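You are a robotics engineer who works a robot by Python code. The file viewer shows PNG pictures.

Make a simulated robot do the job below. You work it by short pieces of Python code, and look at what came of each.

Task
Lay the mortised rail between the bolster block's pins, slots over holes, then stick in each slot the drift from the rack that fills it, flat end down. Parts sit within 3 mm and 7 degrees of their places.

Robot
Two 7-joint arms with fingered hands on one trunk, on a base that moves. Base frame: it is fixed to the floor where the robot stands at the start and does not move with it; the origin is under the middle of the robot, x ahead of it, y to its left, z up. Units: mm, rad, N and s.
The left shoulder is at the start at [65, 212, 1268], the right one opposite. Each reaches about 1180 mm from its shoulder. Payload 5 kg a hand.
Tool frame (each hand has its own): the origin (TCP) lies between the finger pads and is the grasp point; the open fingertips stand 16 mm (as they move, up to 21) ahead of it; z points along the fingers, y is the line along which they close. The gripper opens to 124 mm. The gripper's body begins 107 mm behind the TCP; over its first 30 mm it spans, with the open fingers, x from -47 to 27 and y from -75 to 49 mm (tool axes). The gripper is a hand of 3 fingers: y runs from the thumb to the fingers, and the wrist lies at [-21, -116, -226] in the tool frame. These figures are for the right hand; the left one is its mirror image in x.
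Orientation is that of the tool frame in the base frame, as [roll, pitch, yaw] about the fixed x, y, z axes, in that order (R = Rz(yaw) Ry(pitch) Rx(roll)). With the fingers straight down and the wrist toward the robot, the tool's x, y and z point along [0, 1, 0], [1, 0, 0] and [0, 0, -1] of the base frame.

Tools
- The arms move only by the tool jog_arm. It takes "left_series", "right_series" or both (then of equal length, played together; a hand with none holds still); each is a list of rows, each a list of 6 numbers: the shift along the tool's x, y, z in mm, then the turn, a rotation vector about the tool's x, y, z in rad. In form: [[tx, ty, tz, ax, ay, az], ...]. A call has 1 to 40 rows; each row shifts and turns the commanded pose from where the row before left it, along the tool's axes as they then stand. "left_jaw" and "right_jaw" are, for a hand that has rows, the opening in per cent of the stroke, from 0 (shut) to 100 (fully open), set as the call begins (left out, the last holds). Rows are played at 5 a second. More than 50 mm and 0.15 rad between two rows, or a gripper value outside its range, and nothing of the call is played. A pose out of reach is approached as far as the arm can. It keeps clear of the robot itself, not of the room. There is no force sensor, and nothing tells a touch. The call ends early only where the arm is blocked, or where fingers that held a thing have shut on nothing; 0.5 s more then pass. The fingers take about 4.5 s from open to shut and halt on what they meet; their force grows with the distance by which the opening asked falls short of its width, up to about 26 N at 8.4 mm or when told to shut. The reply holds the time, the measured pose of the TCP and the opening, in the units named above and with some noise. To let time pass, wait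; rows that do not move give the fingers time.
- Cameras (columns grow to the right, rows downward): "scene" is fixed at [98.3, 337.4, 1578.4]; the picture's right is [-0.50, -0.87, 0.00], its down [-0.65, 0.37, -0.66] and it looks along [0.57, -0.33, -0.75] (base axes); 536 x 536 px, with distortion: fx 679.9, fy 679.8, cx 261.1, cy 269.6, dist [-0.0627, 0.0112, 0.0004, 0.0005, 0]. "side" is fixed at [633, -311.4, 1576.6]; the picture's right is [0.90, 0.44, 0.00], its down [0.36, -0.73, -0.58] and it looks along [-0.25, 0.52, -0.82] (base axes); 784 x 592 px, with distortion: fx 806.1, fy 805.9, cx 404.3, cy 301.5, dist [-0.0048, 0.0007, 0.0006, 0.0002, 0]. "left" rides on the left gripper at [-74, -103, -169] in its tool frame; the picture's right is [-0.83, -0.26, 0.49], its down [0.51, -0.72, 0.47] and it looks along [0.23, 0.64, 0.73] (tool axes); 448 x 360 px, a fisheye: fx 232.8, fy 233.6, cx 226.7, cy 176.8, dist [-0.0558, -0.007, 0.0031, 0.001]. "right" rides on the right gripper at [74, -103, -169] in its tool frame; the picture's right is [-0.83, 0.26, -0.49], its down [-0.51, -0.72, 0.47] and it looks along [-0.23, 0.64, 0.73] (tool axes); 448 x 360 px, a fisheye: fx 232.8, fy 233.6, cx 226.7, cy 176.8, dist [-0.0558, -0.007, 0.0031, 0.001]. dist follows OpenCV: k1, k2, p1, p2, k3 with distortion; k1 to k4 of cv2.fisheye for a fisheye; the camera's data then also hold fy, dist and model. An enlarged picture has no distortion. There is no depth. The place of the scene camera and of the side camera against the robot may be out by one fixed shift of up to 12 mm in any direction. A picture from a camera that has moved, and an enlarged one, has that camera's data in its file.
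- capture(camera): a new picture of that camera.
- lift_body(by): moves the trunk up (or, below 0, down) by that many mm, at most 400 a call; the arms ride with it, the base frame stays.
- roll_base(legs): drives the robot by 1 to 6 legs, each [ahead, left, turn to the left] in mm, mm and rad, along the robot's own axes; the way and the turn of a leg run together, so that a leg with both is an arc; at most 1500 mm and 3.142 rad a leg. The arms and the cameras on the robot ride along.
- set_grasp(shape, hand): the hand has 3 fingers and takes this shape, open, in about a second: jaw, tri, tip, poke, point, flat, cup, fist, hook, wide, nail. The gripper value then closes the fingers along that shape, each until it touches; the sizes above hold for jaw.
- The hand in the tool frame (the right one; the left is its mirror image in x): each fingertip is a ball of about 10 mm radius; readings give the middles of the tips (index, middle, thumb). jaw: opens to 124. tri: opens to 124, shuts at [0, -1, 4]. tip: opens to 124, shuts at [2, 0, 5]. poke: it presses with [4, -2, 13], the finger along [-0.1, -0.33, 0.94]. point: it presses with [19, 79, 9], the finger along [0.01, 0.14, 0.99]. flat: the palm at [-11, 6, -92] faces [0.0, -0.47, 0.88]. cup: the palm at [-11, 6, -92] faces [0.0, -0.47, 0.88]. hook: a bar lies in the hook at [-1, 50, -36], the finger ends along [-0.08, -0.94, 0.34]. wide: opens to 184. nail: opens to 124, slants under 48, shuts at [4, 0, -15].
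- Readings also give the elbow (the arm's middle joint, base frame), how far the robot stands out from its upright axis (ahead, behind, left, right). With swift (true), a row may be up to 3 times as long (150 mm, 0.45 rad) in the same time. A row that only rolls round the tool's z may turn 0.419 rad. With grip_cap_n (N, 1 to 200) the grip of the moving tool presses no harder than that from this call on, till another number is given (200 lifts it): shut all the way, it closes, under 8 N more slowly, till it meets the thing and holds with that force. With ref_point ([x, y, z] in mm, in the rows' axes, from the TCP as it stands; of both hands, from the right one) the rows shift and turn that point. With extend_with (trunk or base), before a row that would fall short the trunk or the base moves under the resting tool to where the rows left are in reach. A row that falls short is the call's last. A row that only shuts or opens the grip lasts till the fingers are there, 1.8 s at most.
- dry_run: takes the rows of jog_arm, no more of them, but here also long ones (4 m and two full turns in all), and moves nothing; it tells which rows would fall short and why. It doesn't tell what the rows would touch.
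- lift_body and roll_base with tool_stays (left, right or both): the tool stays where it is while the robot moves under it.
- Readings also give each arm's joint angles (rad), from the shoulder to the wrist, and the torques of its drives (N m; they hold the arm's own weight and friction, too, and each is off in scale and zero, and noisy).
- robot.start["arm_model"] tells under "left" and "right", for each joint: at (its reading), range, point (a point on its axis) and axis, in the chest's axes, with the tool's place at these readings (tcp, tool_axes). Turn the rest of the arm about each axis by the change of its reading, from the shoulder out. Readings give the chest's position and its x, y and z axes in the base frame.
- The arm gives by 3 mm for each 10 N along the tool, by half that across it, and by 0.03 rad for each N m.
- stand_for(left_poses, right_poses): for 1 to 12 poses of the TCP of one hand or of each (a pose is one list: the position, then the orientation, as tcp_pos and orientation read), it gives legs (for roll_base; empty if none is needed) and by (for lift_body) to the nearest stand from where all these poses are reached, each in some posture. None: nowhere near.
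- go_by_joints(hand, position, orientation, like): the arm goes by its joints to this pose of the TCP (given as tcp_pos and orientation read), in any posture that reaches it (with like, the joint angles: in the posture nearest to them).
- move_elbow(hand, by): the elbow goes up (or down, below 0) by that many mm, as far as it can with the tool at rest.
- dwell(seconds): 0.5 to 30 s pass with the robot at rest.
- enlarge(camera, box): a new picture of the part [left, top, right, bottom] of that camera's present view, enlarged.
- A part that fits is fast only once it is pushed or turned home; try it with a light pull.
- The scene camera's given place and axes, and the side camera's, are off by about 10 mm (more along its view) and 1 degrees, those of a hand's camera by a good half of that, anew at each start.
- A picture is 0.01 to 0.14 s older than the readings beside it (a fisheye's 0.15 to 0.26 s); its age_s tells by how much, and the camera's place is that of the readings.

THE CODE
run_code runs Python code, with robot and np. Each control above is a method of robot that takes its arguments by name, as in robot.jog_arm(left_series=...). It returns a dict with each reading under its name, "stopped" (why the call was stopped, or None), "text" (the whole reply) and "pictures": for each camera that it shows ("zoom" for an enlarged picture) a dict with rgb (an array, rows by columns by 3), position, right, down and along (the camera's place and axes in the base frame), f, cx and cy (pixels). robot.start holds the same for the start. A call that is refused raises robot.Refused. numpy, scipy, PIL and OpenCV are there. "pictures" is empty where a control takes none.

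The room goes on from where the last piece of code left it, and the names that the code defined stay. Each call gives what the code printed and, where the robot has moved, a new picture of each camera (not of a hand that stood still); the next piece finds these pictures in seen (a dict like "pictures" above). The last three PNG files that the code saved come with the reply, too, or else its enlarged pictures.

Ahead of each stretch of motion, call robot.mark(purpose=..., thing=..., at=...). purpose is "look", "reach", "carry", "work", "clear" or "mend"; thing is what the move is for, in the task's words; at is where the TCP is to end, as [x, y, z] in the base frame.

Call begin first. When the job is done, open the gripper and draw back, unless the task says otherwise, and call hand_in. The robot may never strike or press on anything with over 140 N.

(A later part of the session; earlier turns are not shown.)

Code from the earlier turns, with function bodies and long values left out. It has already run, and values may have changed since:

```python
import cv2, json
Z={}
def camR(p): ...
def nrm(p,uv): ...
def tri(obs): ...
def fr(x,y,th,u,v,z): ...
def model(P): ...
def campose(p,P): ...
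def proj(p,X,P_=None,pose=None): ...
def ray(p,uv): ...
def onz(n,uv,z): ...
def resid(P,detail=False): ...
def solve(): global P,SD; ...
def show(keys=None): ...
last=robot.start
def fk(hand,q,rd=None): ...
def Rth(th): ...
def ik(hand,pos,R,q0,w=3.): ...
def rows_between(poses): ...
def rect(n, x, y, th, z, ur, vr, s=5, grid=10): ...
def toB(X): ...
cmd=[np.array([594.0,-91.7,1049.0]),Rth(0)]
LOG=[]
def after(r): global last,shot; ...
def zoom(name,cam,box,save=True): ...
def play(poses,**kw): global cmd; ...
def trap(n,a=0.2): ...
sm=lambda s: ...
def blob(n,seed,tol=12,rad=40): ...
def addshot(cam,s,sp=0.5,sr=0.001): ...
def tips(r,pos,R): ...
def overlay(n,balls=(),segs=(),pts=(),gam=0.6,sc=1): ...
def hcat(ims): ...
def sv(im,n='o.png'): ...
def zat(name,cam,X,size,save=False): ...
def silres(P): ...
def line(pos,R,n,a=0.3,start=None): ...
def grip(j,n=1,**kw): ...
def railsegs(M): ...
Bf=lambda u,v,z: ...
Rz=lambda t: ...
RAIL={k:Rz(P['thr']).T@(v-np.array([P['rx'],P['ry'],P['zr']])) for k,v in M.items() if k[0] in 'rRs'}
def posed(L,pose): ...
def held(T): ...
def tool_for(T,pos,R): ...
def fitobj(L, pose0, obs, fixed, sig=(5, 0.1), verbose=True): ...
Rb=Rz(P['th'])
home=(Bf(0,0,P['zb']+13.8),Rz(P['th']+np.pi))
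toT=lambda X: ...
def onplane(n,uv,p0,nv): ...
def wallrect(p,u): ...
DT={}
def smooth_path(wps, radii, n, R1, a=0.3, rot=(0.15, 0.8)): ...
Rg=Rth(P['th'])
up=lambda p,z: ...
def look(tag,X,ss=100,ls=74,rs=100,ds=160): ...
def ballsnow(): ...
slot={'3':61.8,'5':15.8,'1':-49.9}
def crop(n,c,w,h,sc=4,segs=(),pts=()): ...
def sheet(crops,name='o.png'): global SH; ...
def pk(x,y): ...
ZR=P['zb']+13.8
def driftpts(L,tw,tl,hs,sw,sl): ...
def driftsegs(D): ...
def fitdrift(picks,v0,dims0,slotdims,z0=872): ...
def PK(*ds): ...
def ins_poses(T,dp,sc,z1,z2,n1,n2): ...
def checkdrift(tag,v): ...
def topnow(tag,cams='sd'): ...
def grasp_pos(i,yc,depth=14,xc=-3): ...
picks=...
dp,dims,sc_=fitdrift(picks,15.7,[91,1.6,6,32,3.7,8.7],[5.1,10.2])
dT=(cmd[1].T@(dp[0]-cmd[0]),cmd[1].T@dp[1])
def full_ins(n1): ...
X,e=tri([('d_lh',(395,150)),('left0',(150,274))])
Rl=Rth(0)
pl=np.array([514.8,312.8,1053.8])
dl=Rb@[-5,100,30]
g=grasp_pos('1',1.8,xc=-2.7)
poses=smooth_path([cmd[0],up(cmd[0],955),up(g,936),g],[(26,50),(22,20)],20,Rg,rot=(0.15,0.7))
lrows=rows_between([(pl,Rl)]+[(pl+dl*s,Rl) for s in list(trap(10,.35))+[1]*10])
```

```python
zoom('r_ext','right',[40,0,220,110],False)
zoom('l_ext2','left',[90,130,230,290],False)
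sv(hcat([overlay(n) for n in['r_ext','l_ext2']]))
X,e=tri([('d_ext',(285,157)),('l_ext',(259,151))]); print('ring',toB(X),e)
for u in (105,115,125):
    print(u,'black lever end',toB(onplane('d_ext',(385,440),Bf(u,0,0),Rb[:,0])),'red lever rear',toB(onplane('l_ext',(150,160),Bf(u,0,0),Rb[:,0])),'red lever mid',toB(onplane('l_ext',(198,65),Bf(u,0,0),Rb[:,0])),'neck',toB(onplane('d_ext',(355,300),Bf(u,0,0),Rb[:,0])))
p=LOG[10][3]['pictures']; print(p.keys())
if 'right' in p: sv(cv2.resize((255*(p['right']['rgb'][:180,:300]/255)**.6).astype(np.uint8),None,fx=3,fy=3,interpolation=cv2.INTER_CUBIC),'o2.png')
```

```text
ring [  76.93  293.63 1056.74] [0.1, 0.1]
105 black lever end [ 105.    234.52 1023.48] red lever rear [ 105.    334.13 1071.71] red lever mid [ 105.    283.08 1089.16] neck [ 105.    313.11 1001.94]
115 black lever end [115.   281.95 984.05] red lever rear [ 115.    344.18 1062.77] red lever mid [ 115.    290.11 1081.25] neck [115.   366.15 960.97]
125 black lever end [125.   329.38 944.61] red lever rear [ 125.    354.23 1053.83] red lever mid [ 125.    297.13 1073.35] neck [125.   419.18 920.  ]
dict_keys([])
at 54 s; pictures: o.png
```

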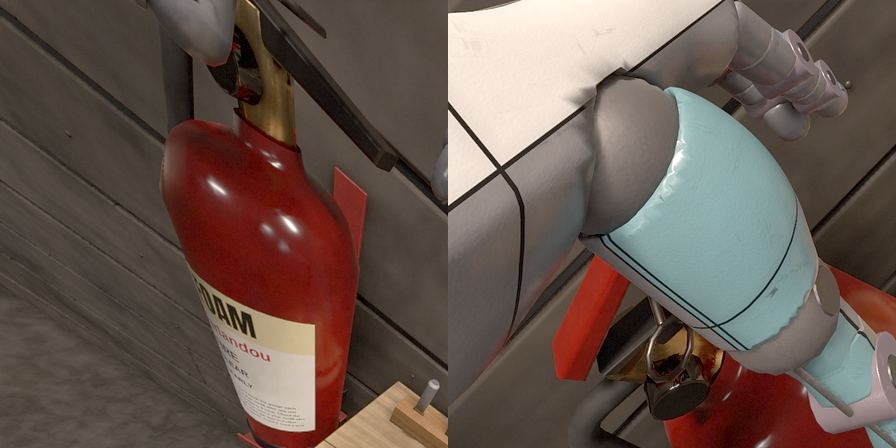

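```python
X,e=tri([('d_ext',(385,440)),('r_ext',(385,165))]); print('black lever end',toB(X),e)
for u in (95,105,115): print('red lever end',toB(onplane('l_ext2',(277,75),Bf(u,0,0),Rb[:,0])))
print('left tips',toB(pl+np.array(last['left_fingertips'])@Rl.T))
dl=np.array([6,-12,140.])
lrows=rows_between([(pl,Rl)]+[(pl+dl*s,Rl) for s in list(trap(11,.35))+[1]*9])
print(robot.dry_run(right_series=rows_between([tuple(cmd)]+poses),left_series=lrows)['text'])
q,e=ik('left',pl+dl,Rl,np.array(last['left_joint angles'])); print(q,e,fk('left',q)[2][[3,5]])
```

```text
black lever end [ 102.02  220.18 1035.28] [0.1, 0.1]
red lever end [  95.    187.71 1120.82]
red lever end [ 105.    189.16 1114.41]
red lever end [ 115.    190.61 1108.  ]
left tips [[ 127.03  167.76 1049.9 ]
 [ 135.22  191.6  1048.5 ]
 [  -5.37  225.67 1051.5 ]]
every row is in reach
left fingertips at the last pose, as now bent (base frame): [[591.0, 292.0, 1190.0], [591.0, 317.0, 1189.0], [448.0, 301.0, 1192.0]]
right fingertips at the last pose, as now bent (base frame): [[610.0, 272.0, 876.0], [620.0, 250.0, 876.0], [588.0, 256.0, 878.0]]
[ 1.27  1.11 -0.25  2.43  1.24 -1.89  0.91] 0.06943758627203422 [[ 253.89  635.36 1144.6 ]
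 [ 404.97  322.23 1419.21]]
at 54 s; pictures: scene, side
```

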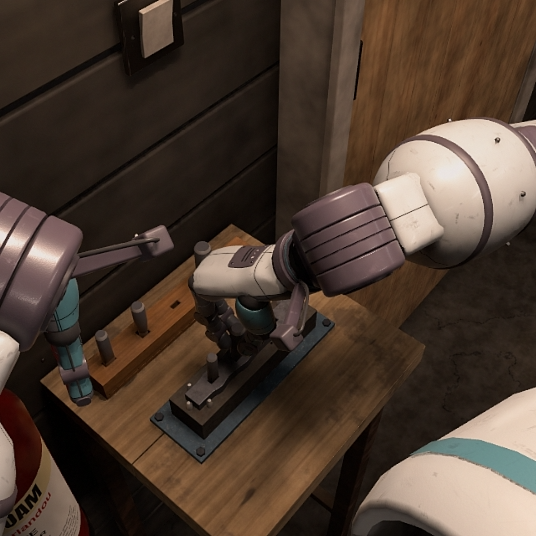

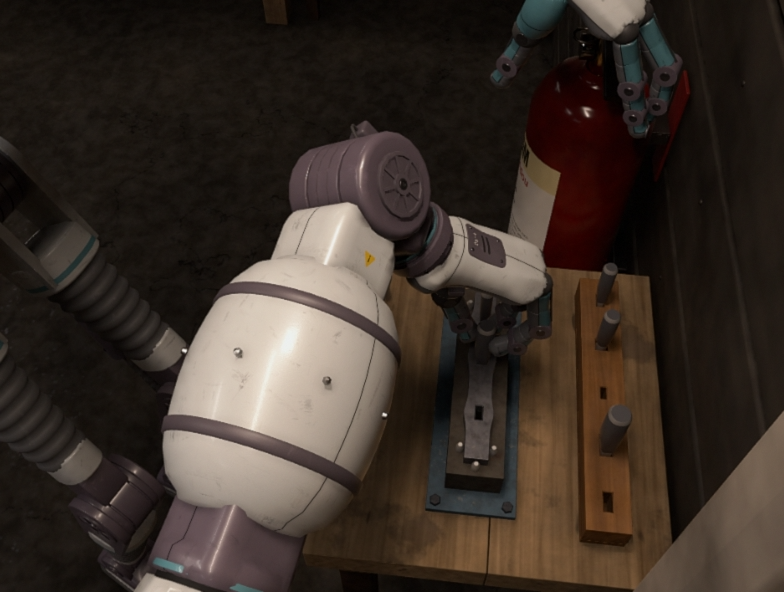

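```python
X=toB(onplane('r_ext',(326,36),Bf(102,0,0),Rb[:,0])); print('red lever end',X)
assert X[1]>208
ss=list(trap(10,.35))+[1]*10
lrows=rows_between([(pl,Rl)]+[(pl+dl*np.array([min(1,3.5*s),min(1,3.5*s),s]),Rl) for s in ss])
robot.mark(purpose='clear',thing='large drift',at=cmd[0].tolist())
r=grip(27)
if r['right_finger_gap']>30:
    robot.mark(purpose='reach',thing='medium drift',at=g.tolist())
    r=play(poses,left_series=lrows)
look('20',cmd[0])
sv(hcat([overlay(n+'20',ballsnow(),pts=[DT['1']]) for n in'slr']),'o1.png'); sv(overlay('d20',ballsnow(),pts=[DT['1']]),'o2.png')
```

```text
red lever end [ 102.    267.75 1060.71]
shot 19 t 55.7 stopped None cmd [515.46 121.52 900.46] meas-cmd [-0.26  1.68 -1.46] rot err mrad [-1.62  3.05 -2.83]
 gap 33.0 [[8.6, 26.3, 4.7], [-15.3, 27.3, 4.5], [-0.4, -27.9, 4.2]] q [1.47, 0.44, -1.431, 2.244, 0.515, -1.564, 1.204] tq [34.92, -1.64, 18.55, 6.5, -1.83, 0.36, -0.12] elbow [456.8, -382.7, 1046.8] chest [47.4, 0.1, 1276.1] left [514.8, 312.8, 1053.8]
shot 20 t 60.0 stopped None cmd [603.05 261.21 881.16] meas-cmd [ 0.25 -0.61 -0.06] rot err mrad [-2.62 -1.58  2.7 ]
 gap 32.9 [[8.6, 26.3, 4.7], [-15.3, 27.3, 4.5], [-0.4, -27.9, 4.2]] q [1.513, 0.126, -1.442, 1.817, 0.497, -1.531, 1.229] tq [40.01, -6.79, 19.94, 7.0, -1.97, 0.19, -0.03] elbow [490.4, -236.7, 1049.8] chest [47.4, 0.1, 1275.9] left [520.9, 300.2, 1192.6]
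at 60 s; pictures: scene, right, left, side, o1.png, o2.png
```

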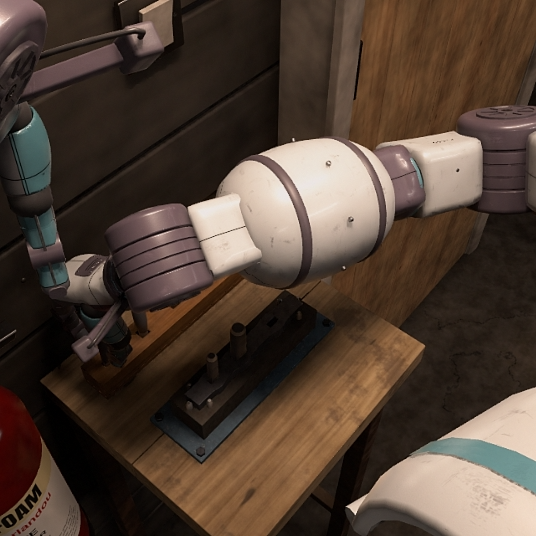

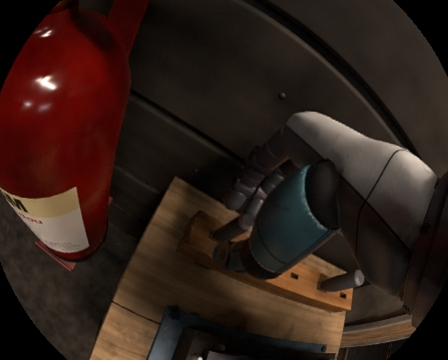

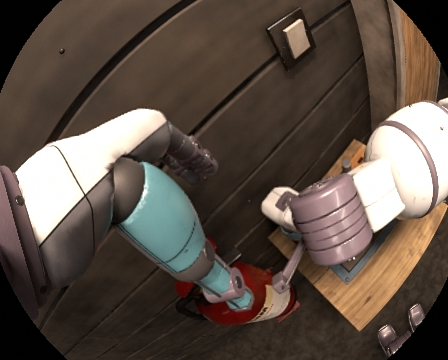

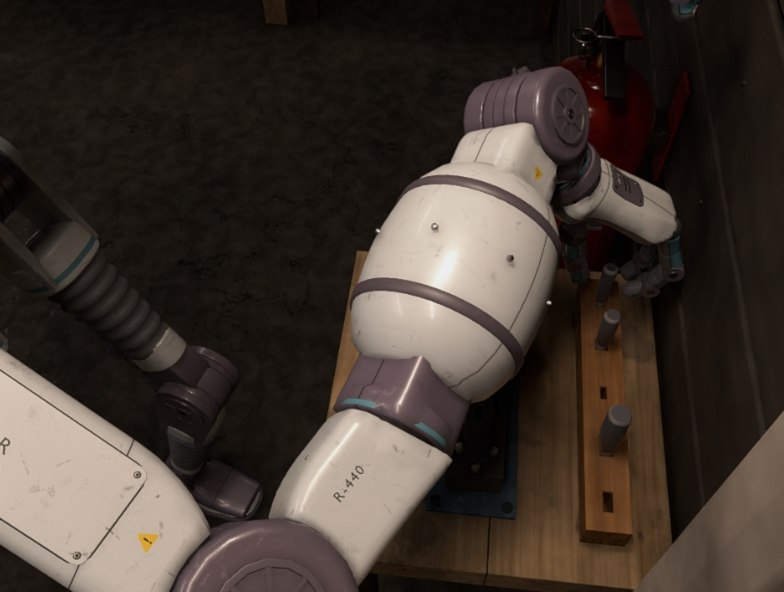

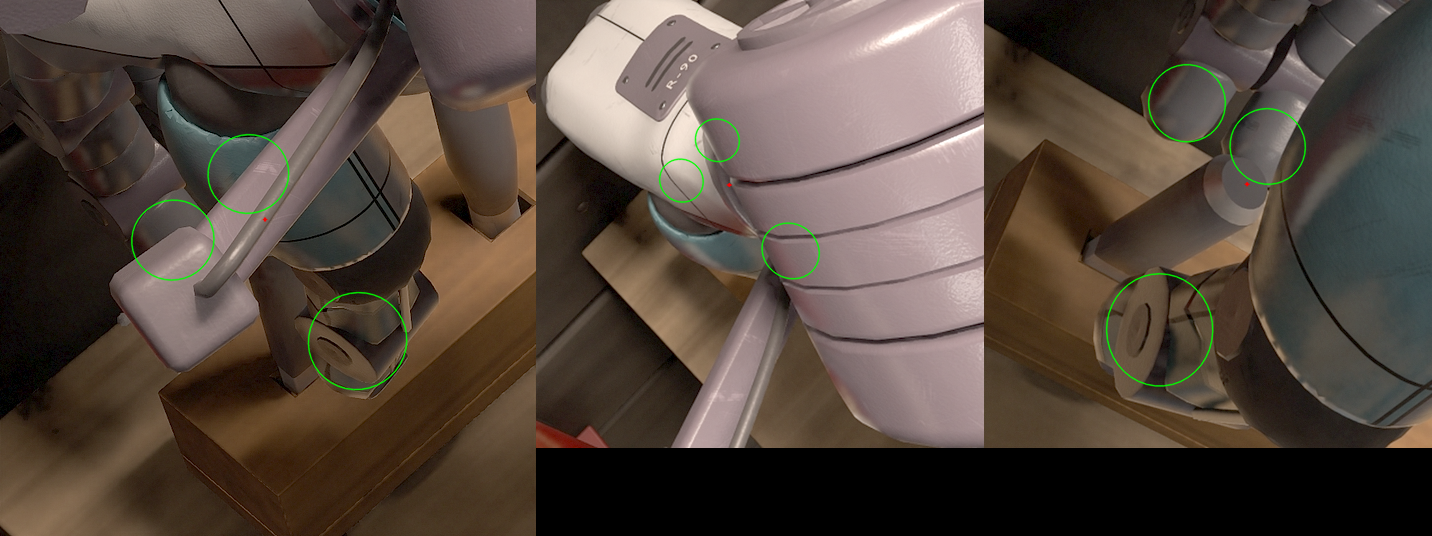

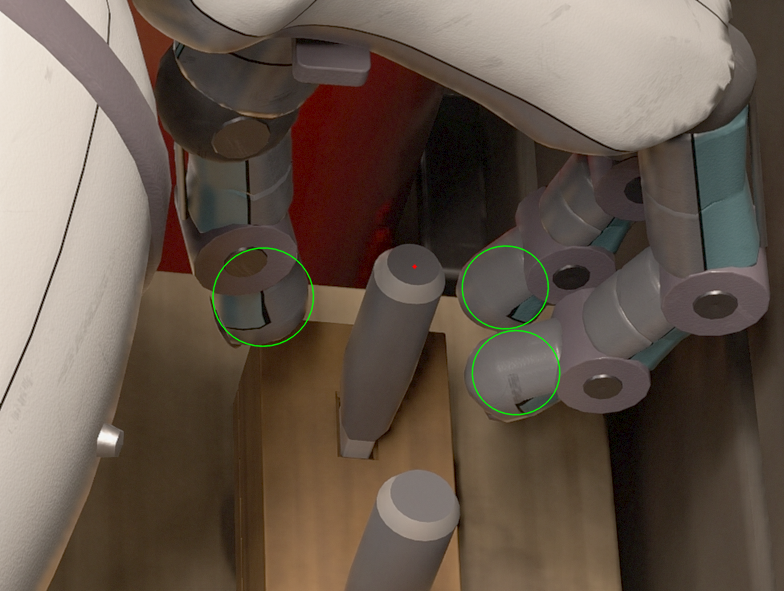

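```python
r=grip(0,grip_cap_n=11)
look('21',cmd[0])
sv(hcat([overlay(n+'21',pts=[DT['1']]) for n in'rd']),'o1.png')
g=Bf(-0.6,slot['1']+4.3,948)
poses=smooth_path([cmd[0],up(cmd[0],961),up(g,960),g],[(38,60),(30,11)],24,Rg,a=0.35)
print(robot.dry_run(right_series=rows_between([tuple(cmd)]+poses))['text'])
```

```text
shot 21 t 61.7 stopped None cmd [603.05 261.21 881.16] meas-cmd [ 0.25 -0.71 -0.46] rot err mrad [-2.62 -1.58  2.7 ]
 gap 8.3 [[9.0, 12.5, 4.4], [-15.7, 14.0, 5.4], [0.0, -12.4, 2.9]] q [1.513, 0.127, -1.442, 1.817, 0.497, -1.531, 1.229] tq [39.84, -7.84, 19.8, 6.46, -1.96, 0.4, -0.08] elbow [490.4, -236.7, 1049.8] chest [47.5, 0.1, 1275.9] left [521.0, 300.2, 1192.5]
every row is in reach
right fingertips at the last pose, as now bent (base frame): [[549.0, 72.0, 943.0], [558.0, 49.0, 942.0], [528.0, 55.0, 944.0]]
at 62 s; pictures: scene, right, side, o1.png
```

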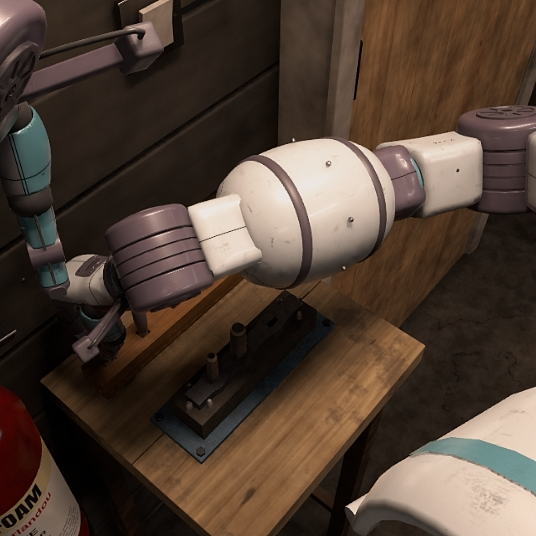

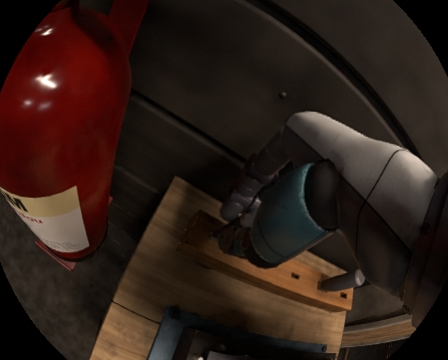

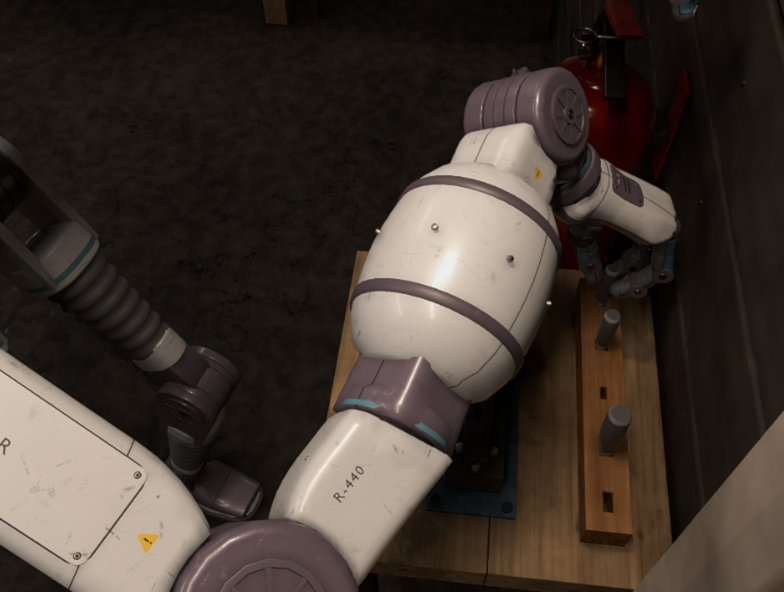

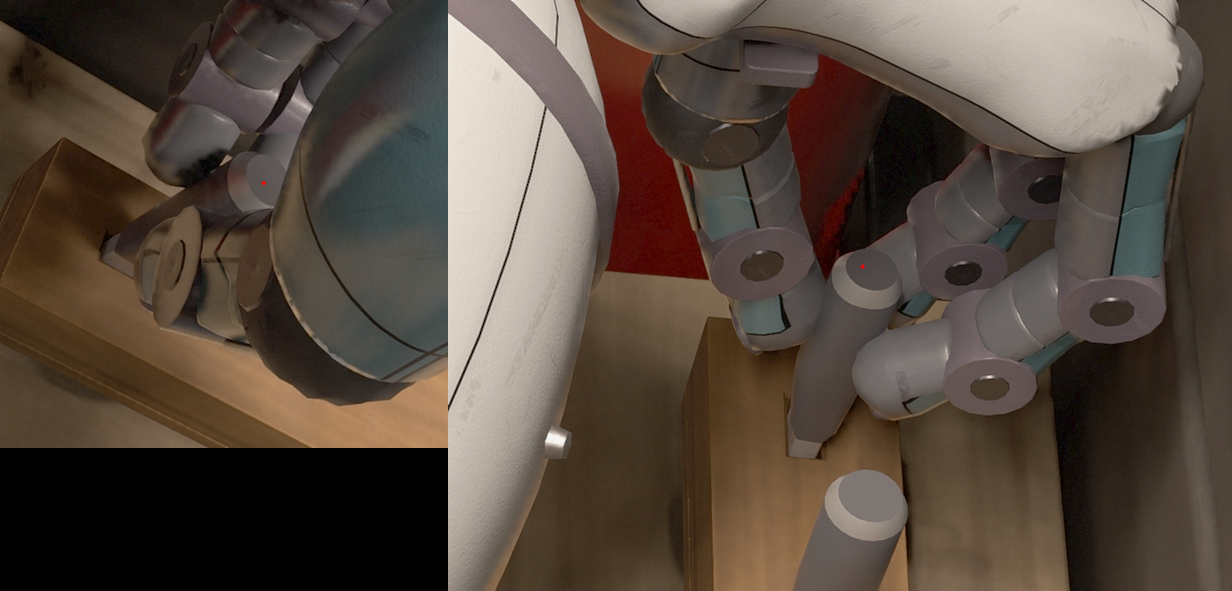

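```python
g=Bf(-1.5,slot['1']+3.5,948)
poses=smooth_path([cmd[0],up(cmd[0],961),up(g,960),g],[(38,60),(30,11)],24,Rg,a=0.35)
robot.mark(purpose='carry',thing='medium drift',at=up(g,899).tolist())
r=play(poses)
look('22',cmd[0]-[0,0,45],ss=89,rs=80,ds=130)
sv(hcat([overlay(n+'22') for n in'sld']),'o1.png')
tipg=Bf(0,-50,880)
sheet([crop('s22',proj(Z['s22'],tipg)+[5,10],130,210),crop('r22',proj(Z['r22'],tipg),190,190,3),crop('d22',proj(Z['d22'],tipg)+[0,30],110,250)])
```

```text
shot 22 t 66.7 stopped None cmd [538.24  58.42 948.  ] meas-cmd [ 0.46  1.08 -0.8 ] rot err mrad [-1.14  0.22  2.7 ]
 gap 5.0 [[9.3, 12.7, 3.9], [-16.2, 13.4, 4.7], [-0.9, -10.7, 2.9]] q [1.504, 0.55, -1.326, 2.313, 0.611, -1.628, 1.215] tq [35.62, -0.37, 18.47, 4.93, -2.12, 0.34, -0.06] elbow [444.0, -431.1, 1076.2] chest [47.1, -0.4, 1276.2] left [521.0, 300.1, 1192.5]
at 67 s; pictures: scene, right, side, o1.png, o.png
```

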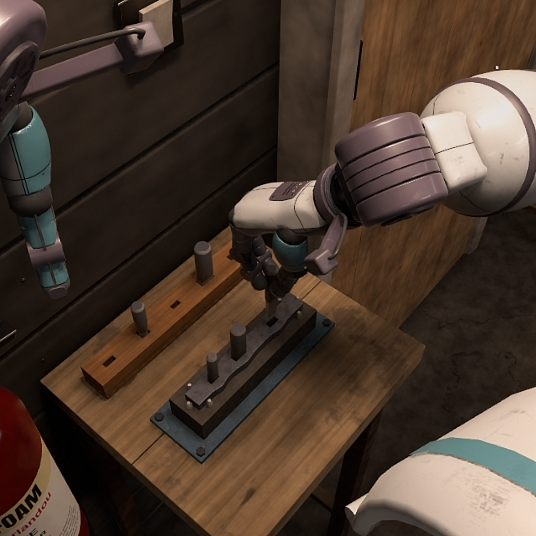

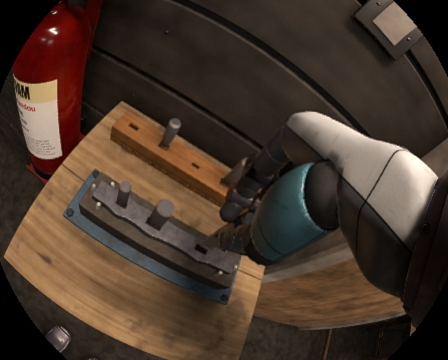

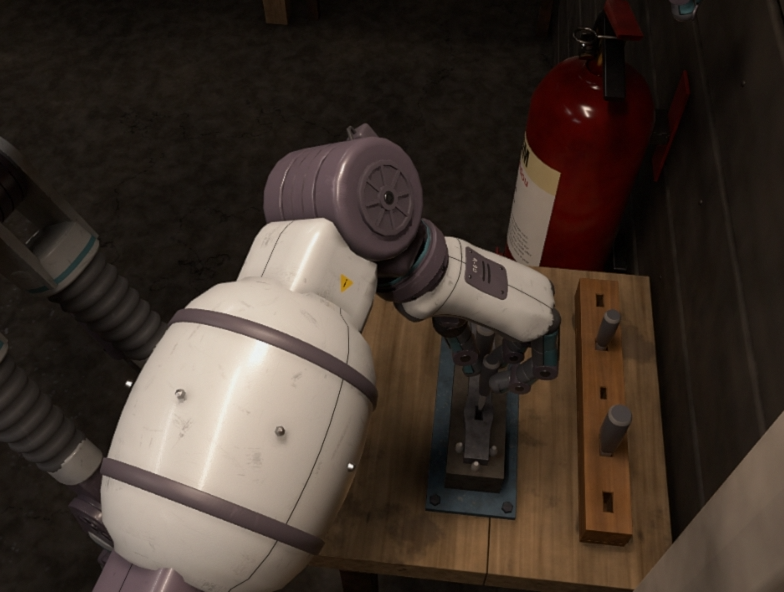

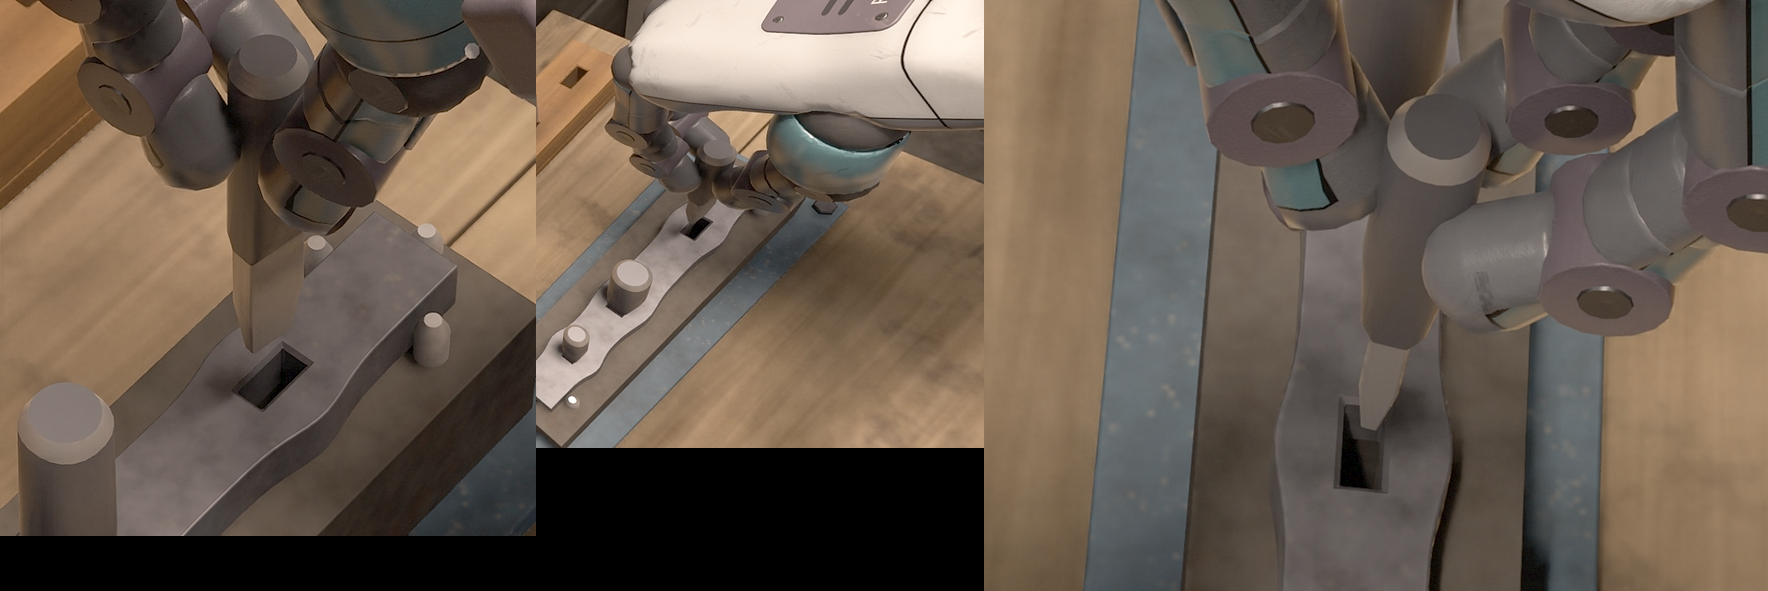

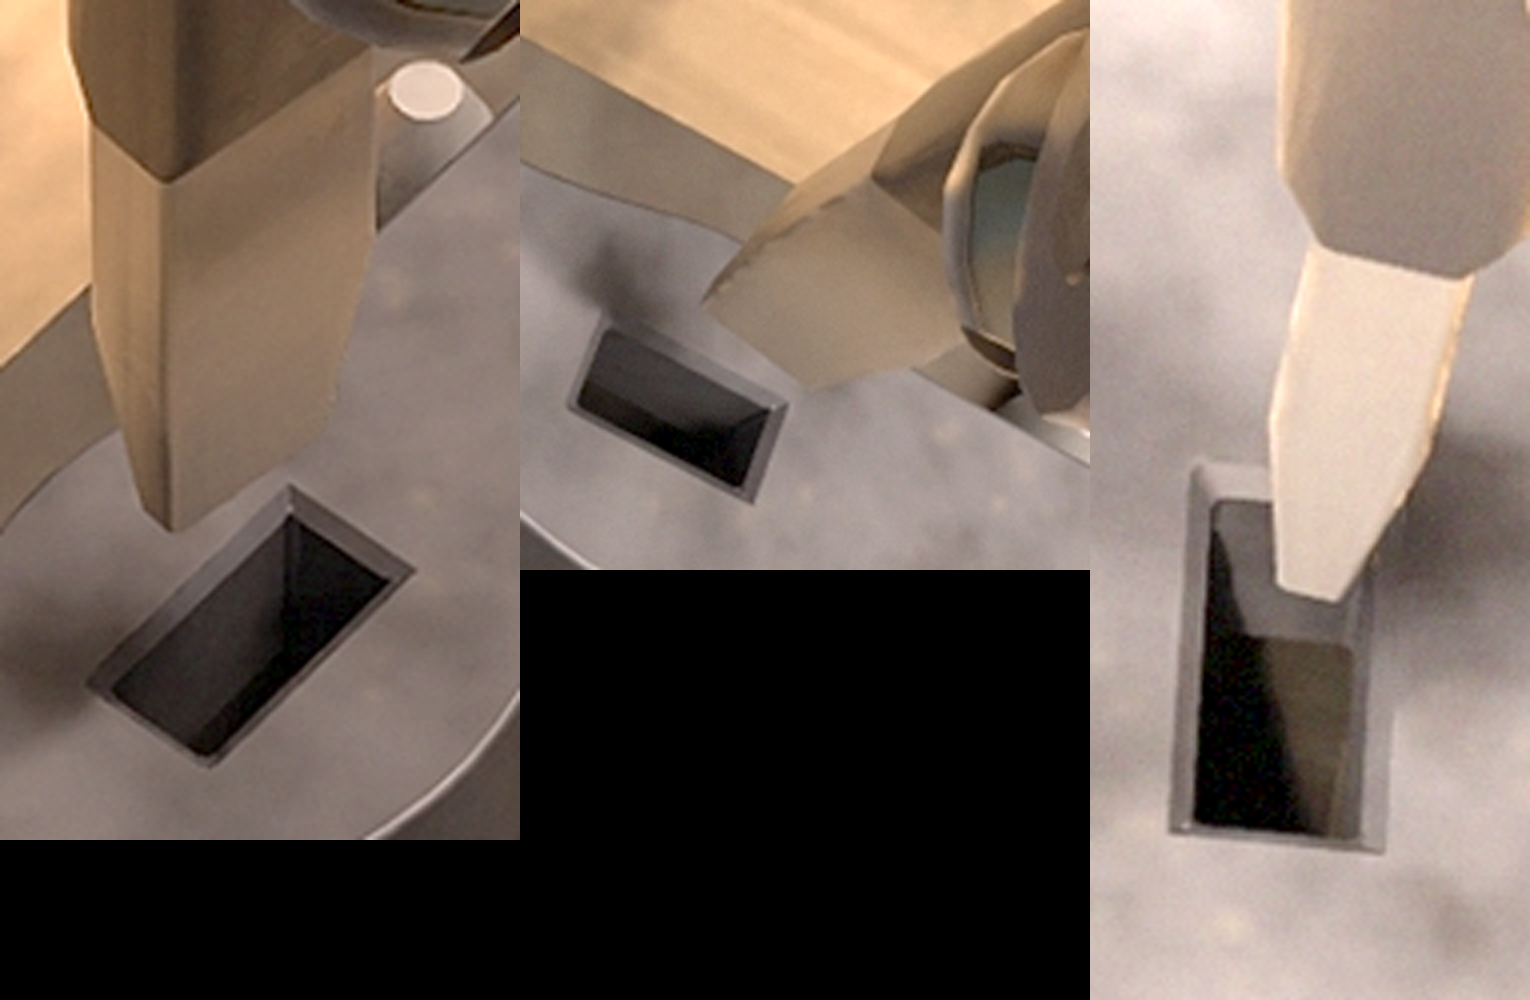

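```python
picks=PK(dict(TLn=(172,535),TLf=(138,506),TRn=(326,428),SLn=(167,186),SLf=(88,119),Lf=(85,685),Ln=(211,772),Rn=(417,570),Rf=(289,483)),
dict(TLn=(702,302),TRn=(812,389),SLn=(872,177),Lf=(606,308),Ln=(564,405),Rn=(753,506),Rf=(790,404)),
dict(TRn=(1277,588),TRf=(1340,602),SRn=(1314,244),SRf=(1472,282),Ln=(1191,461),Rf=(1386,854),Rn=(1168,832)))
picks+=[('top',('s22',(268,58))),('top',('d22',(458,127)))]
dp,dims,sc_=fitdrift(picks,-50,[89,1.3,5.4,32,3.0,7.1],[4.45,8.7])
```

```text
tip [  0.66 -49.56 874.11] rot deg (u,v,z) [ 0.45  1.89 -8.64] dims [87.72  1.23  5.47 31.89  3.04  7.11] slot [ -0.43 -50.13   4.42   8.69] rms 1.23
sd [0.11 0.09 0.22 0.14 0.13 0.82] [('Rf', 's22', [0.3, 1.6]), ('TLn', 'r22', [-1.8, 2.7]), ('SLn', 'r22', [-2.0, 3.1]), ('Lf', 'r22', [0.8, -1.9]), ('Ln', 'r22', [1.6, -0.2]), ('Rn', 'r22', [1.3, -1.9]), ('Rf', 'r22', [0.7, -2.0]), ('Rf', 'd22', [-1.9, 0.2]), ('top', 's22', [-2.8, -1.1])]
at 67 s; pictures: none, as the robot has not moved
```

```python
dT=(cmd[1].T@(dp[0]-cmd[0]),cmd[1].T@dp[1])
poses=full_ins(4)
robot.mark(purpose='carry',thing='medium drift',at=poses[-1][0].tolist())
r=play(poses)
checkdrift('23',-50)
sheet([crop('d23',proj(Z['d23'],Bf(0,-53,ZR)),130,130,4),crop('s23',proj(Z['s23'],Bf(0,-50,ZR)),130,130,4)])
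```

```text
shot 23 t 70.1 stopped None cmd [534.65  56.54 897.74] meas-cmd [ 0.75 -0.54  0.46] rot err mrad [ 3.94 -0.47 -4.  ]
 gap 5.7 [[9.3, 12.7, 3.9], [-16.2, 13.4, 4.7], [-0.9, -10.7, 2.9]] q [1.44, 0.611, -1.388, 2.297, 0.522, -1.44, 1.089] tq [32.26, 0.83, 16.59, 5.33, -1.66, 0.14, -0.05] elbow [415.3, -456.4, 1053.6] chest [45.4, 0.3, 1277.3] left [520.7, 300.1, 1192.6]
at 70 s; pictures: scene, right, side, o1.png, o2.png, o.png
```

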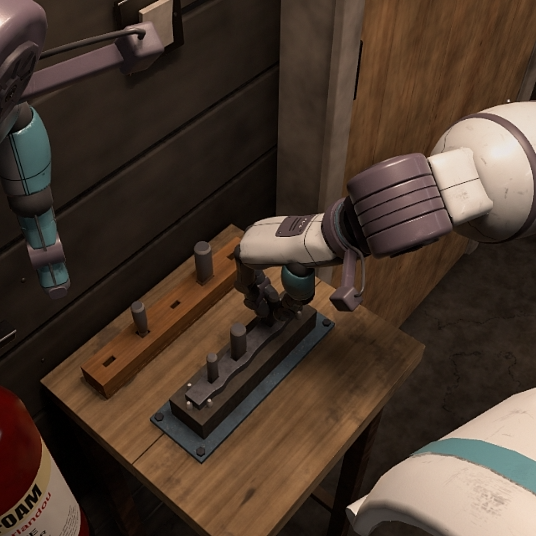

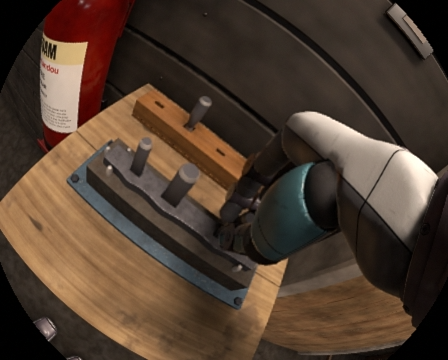

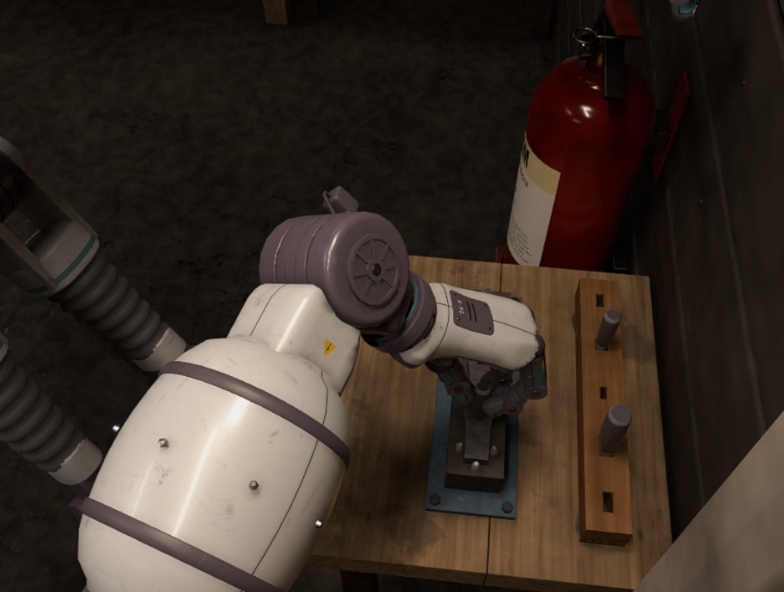

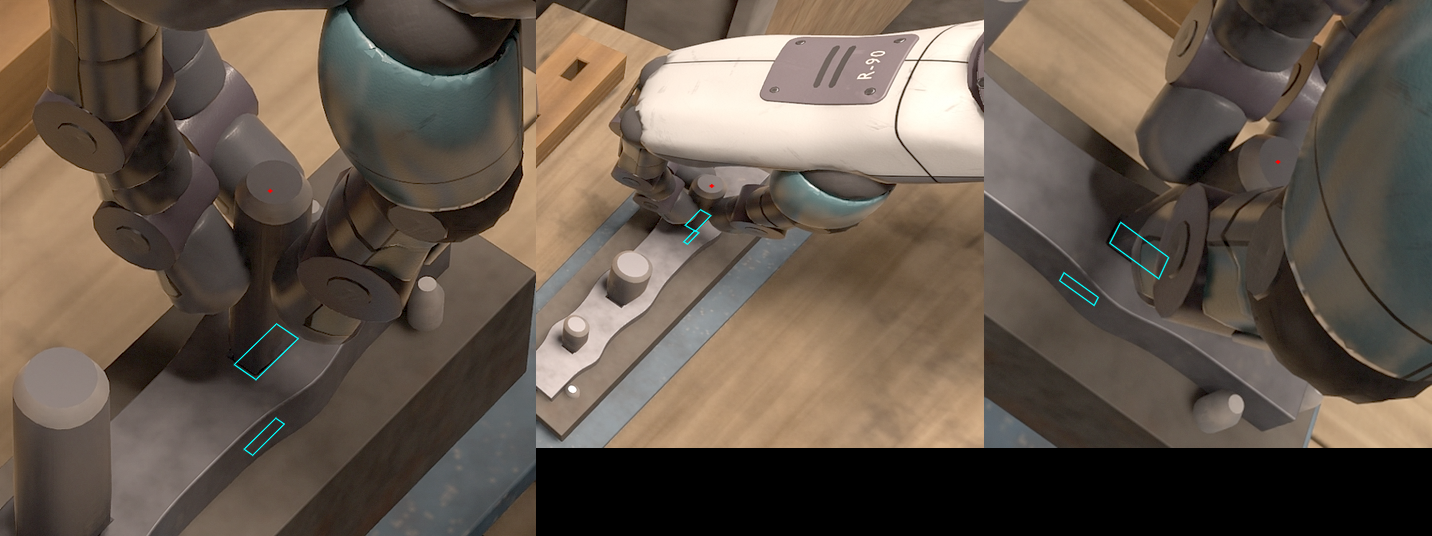

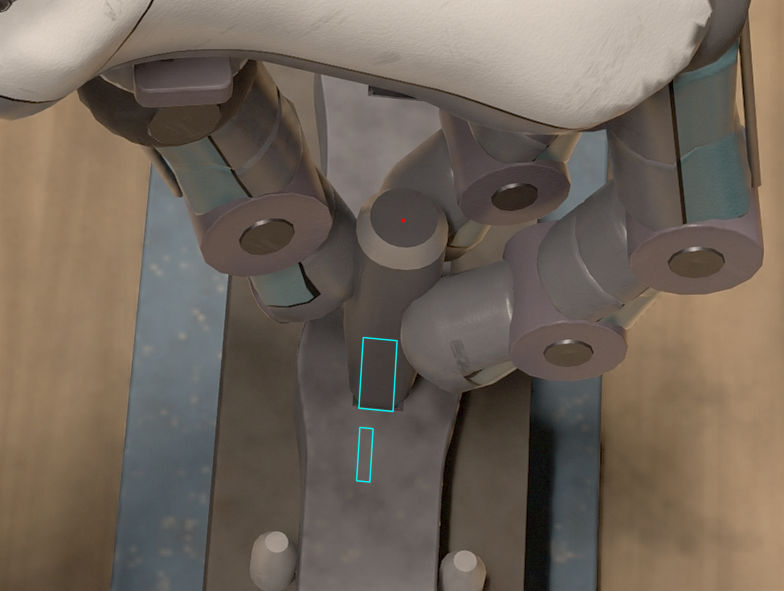

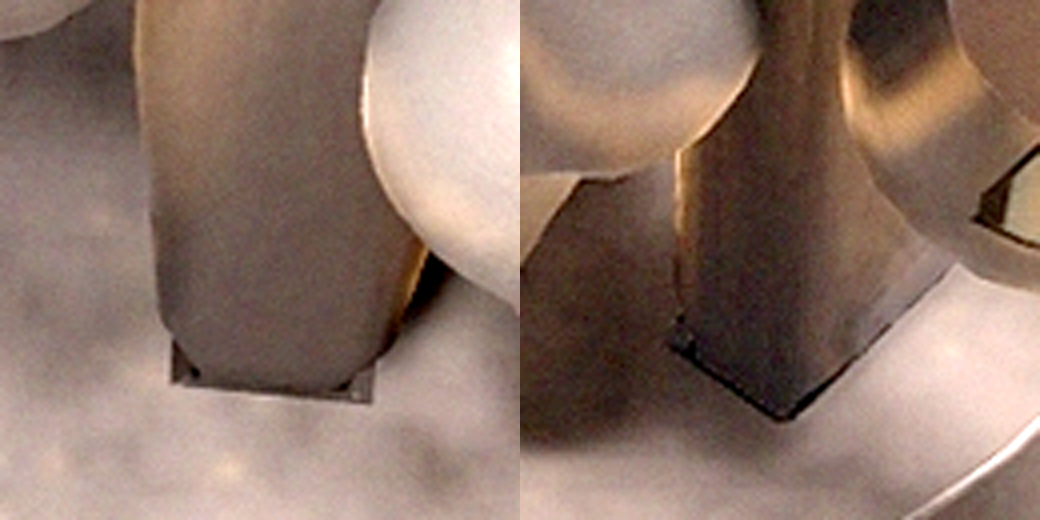

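```python
g=Bf(0,-85,1030)
poses=smooth_path([cmd[0],up(cmd[0],965),g],[(28,35)],10,cmd[1],a=0.4)
d=robot.dry_run(right_series=rows_between([tuple(cmd)]+poses)); assert 'every row is in reach' in d['text'],d['text']
robot.mark(purpose='clear',thing='medium drift',at=g.tolist())
r=grip(30)
if r['right_finger_gap']>30: r=play(poses,right_jaw=45)
zat('sF','scene',Bf(0,0,875),160); zat('lF','left',Bf(0,0,875),90); zat('rF','right',Bf(0,0,880),150); zat('dF','side',Bf(0,0,875),260)
H=posed(RAIL,home); tops=[Bf(0,61.7,911.3),Bf(0,15.8,916.5),Bf(0,-50,913.5)]
sv(hcat([overlay(n+'F',segs=railsegs(H)[:1],pts=tops) for n in'slr']),'o1.png'); sv(overlay('dF',pts=tops),'o2.png')
```

```text
shot 24 t 71.7 stopped None cmd [534.65  56.54 897.74] meas-cmd [-1.05 -0.24 -1.14] rot err mrad [ 3.94 -0.47 -4.  ]
 gap 37.9 [[7.8, 29.1, 4.2], [-14.6, 28.3, 5.1], [-0.7, -29.2, 3.0]] q [1.438, 0.611, -1.388, 2.297, 0.52, -1.44, 1.089] tq [34.77, 0.67, 17.98, 6.84, -1.74, 0.51, -0.07] elbow [415.3, -456.4, 1053.6] chest [45.6, 0.3, 1277.3] left [520.9, 300.1, 1192.6]
shot 25 t 74.2 stopped None cmd [ 552.76   22.62 1030.  ] meas-cmd [ 0.84  1.48 -1.6 ] rot err mrad [ 3.94 -0.47 -4.  ]
 gap 54.7 [[9.2, 38.0, 5.0], [-14.8, 38.0, 5.1], [-1.0, -39.0, 2.5]] q [1.614, 0.658, -1.213, 2.353, 0.824, -1.539, 1.04] tq [35.82, 2.11, 19.09, 2.71, -1.71, 0.44, -0.21] elbow [435.4, -479.8, 1131.4] chest [46.1, -0.3, 1275.8] left [520.9, 300.1, 1192.6]
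at 75 s; pictures: scene, right, side, o1.png, o2.png
```

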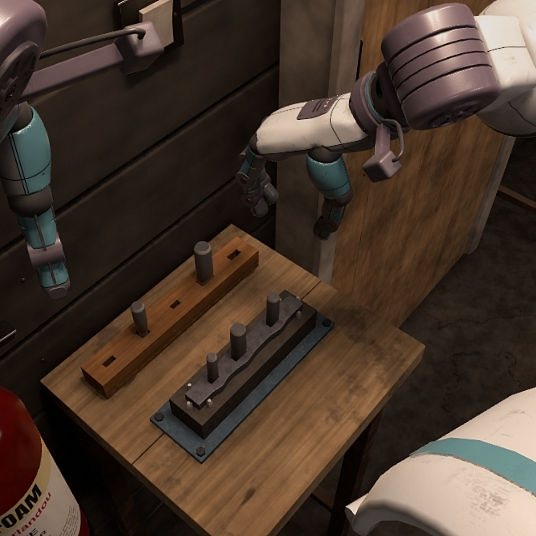

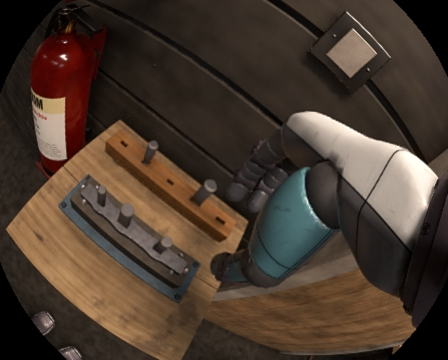

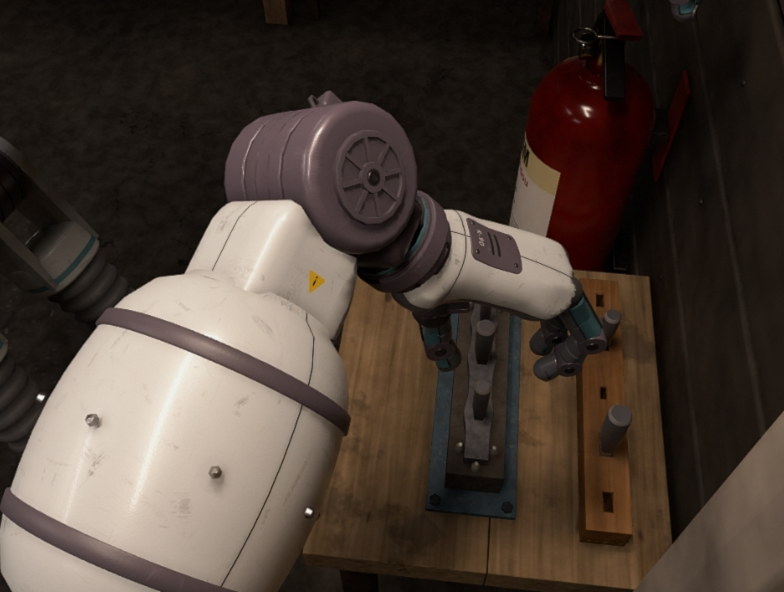

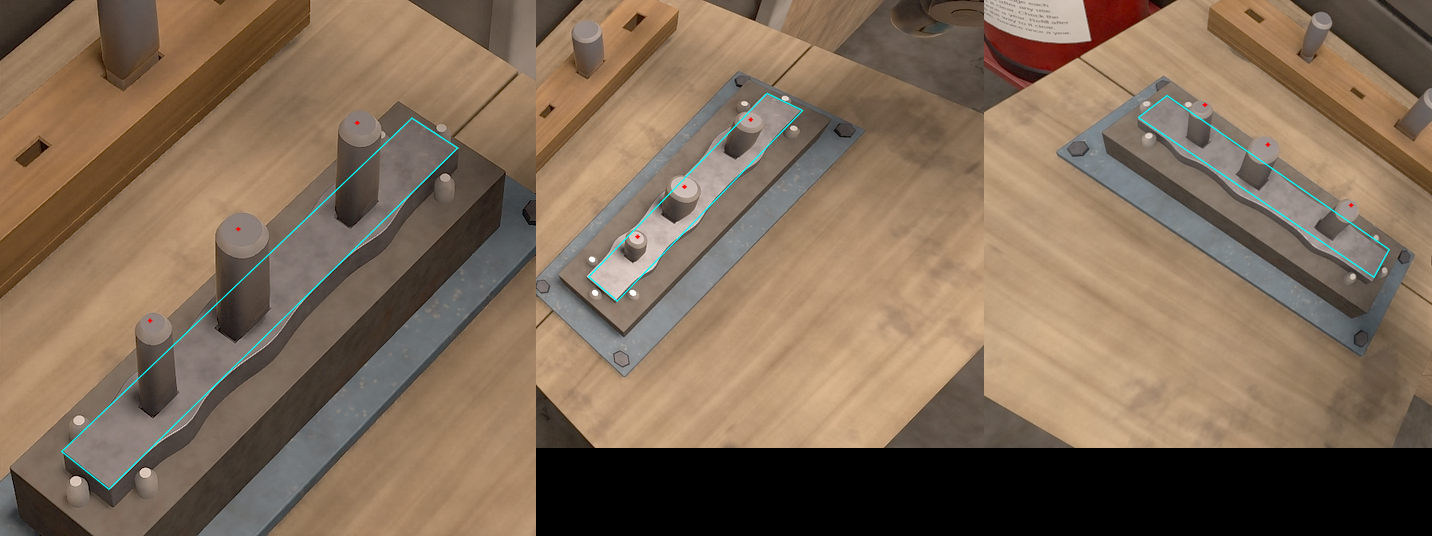

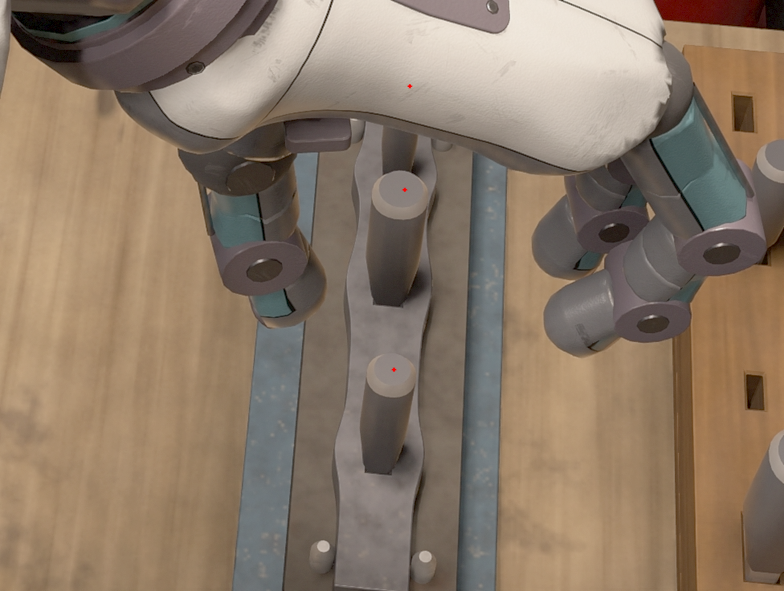

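Request:
hand_in()

```text
Handed in.
```

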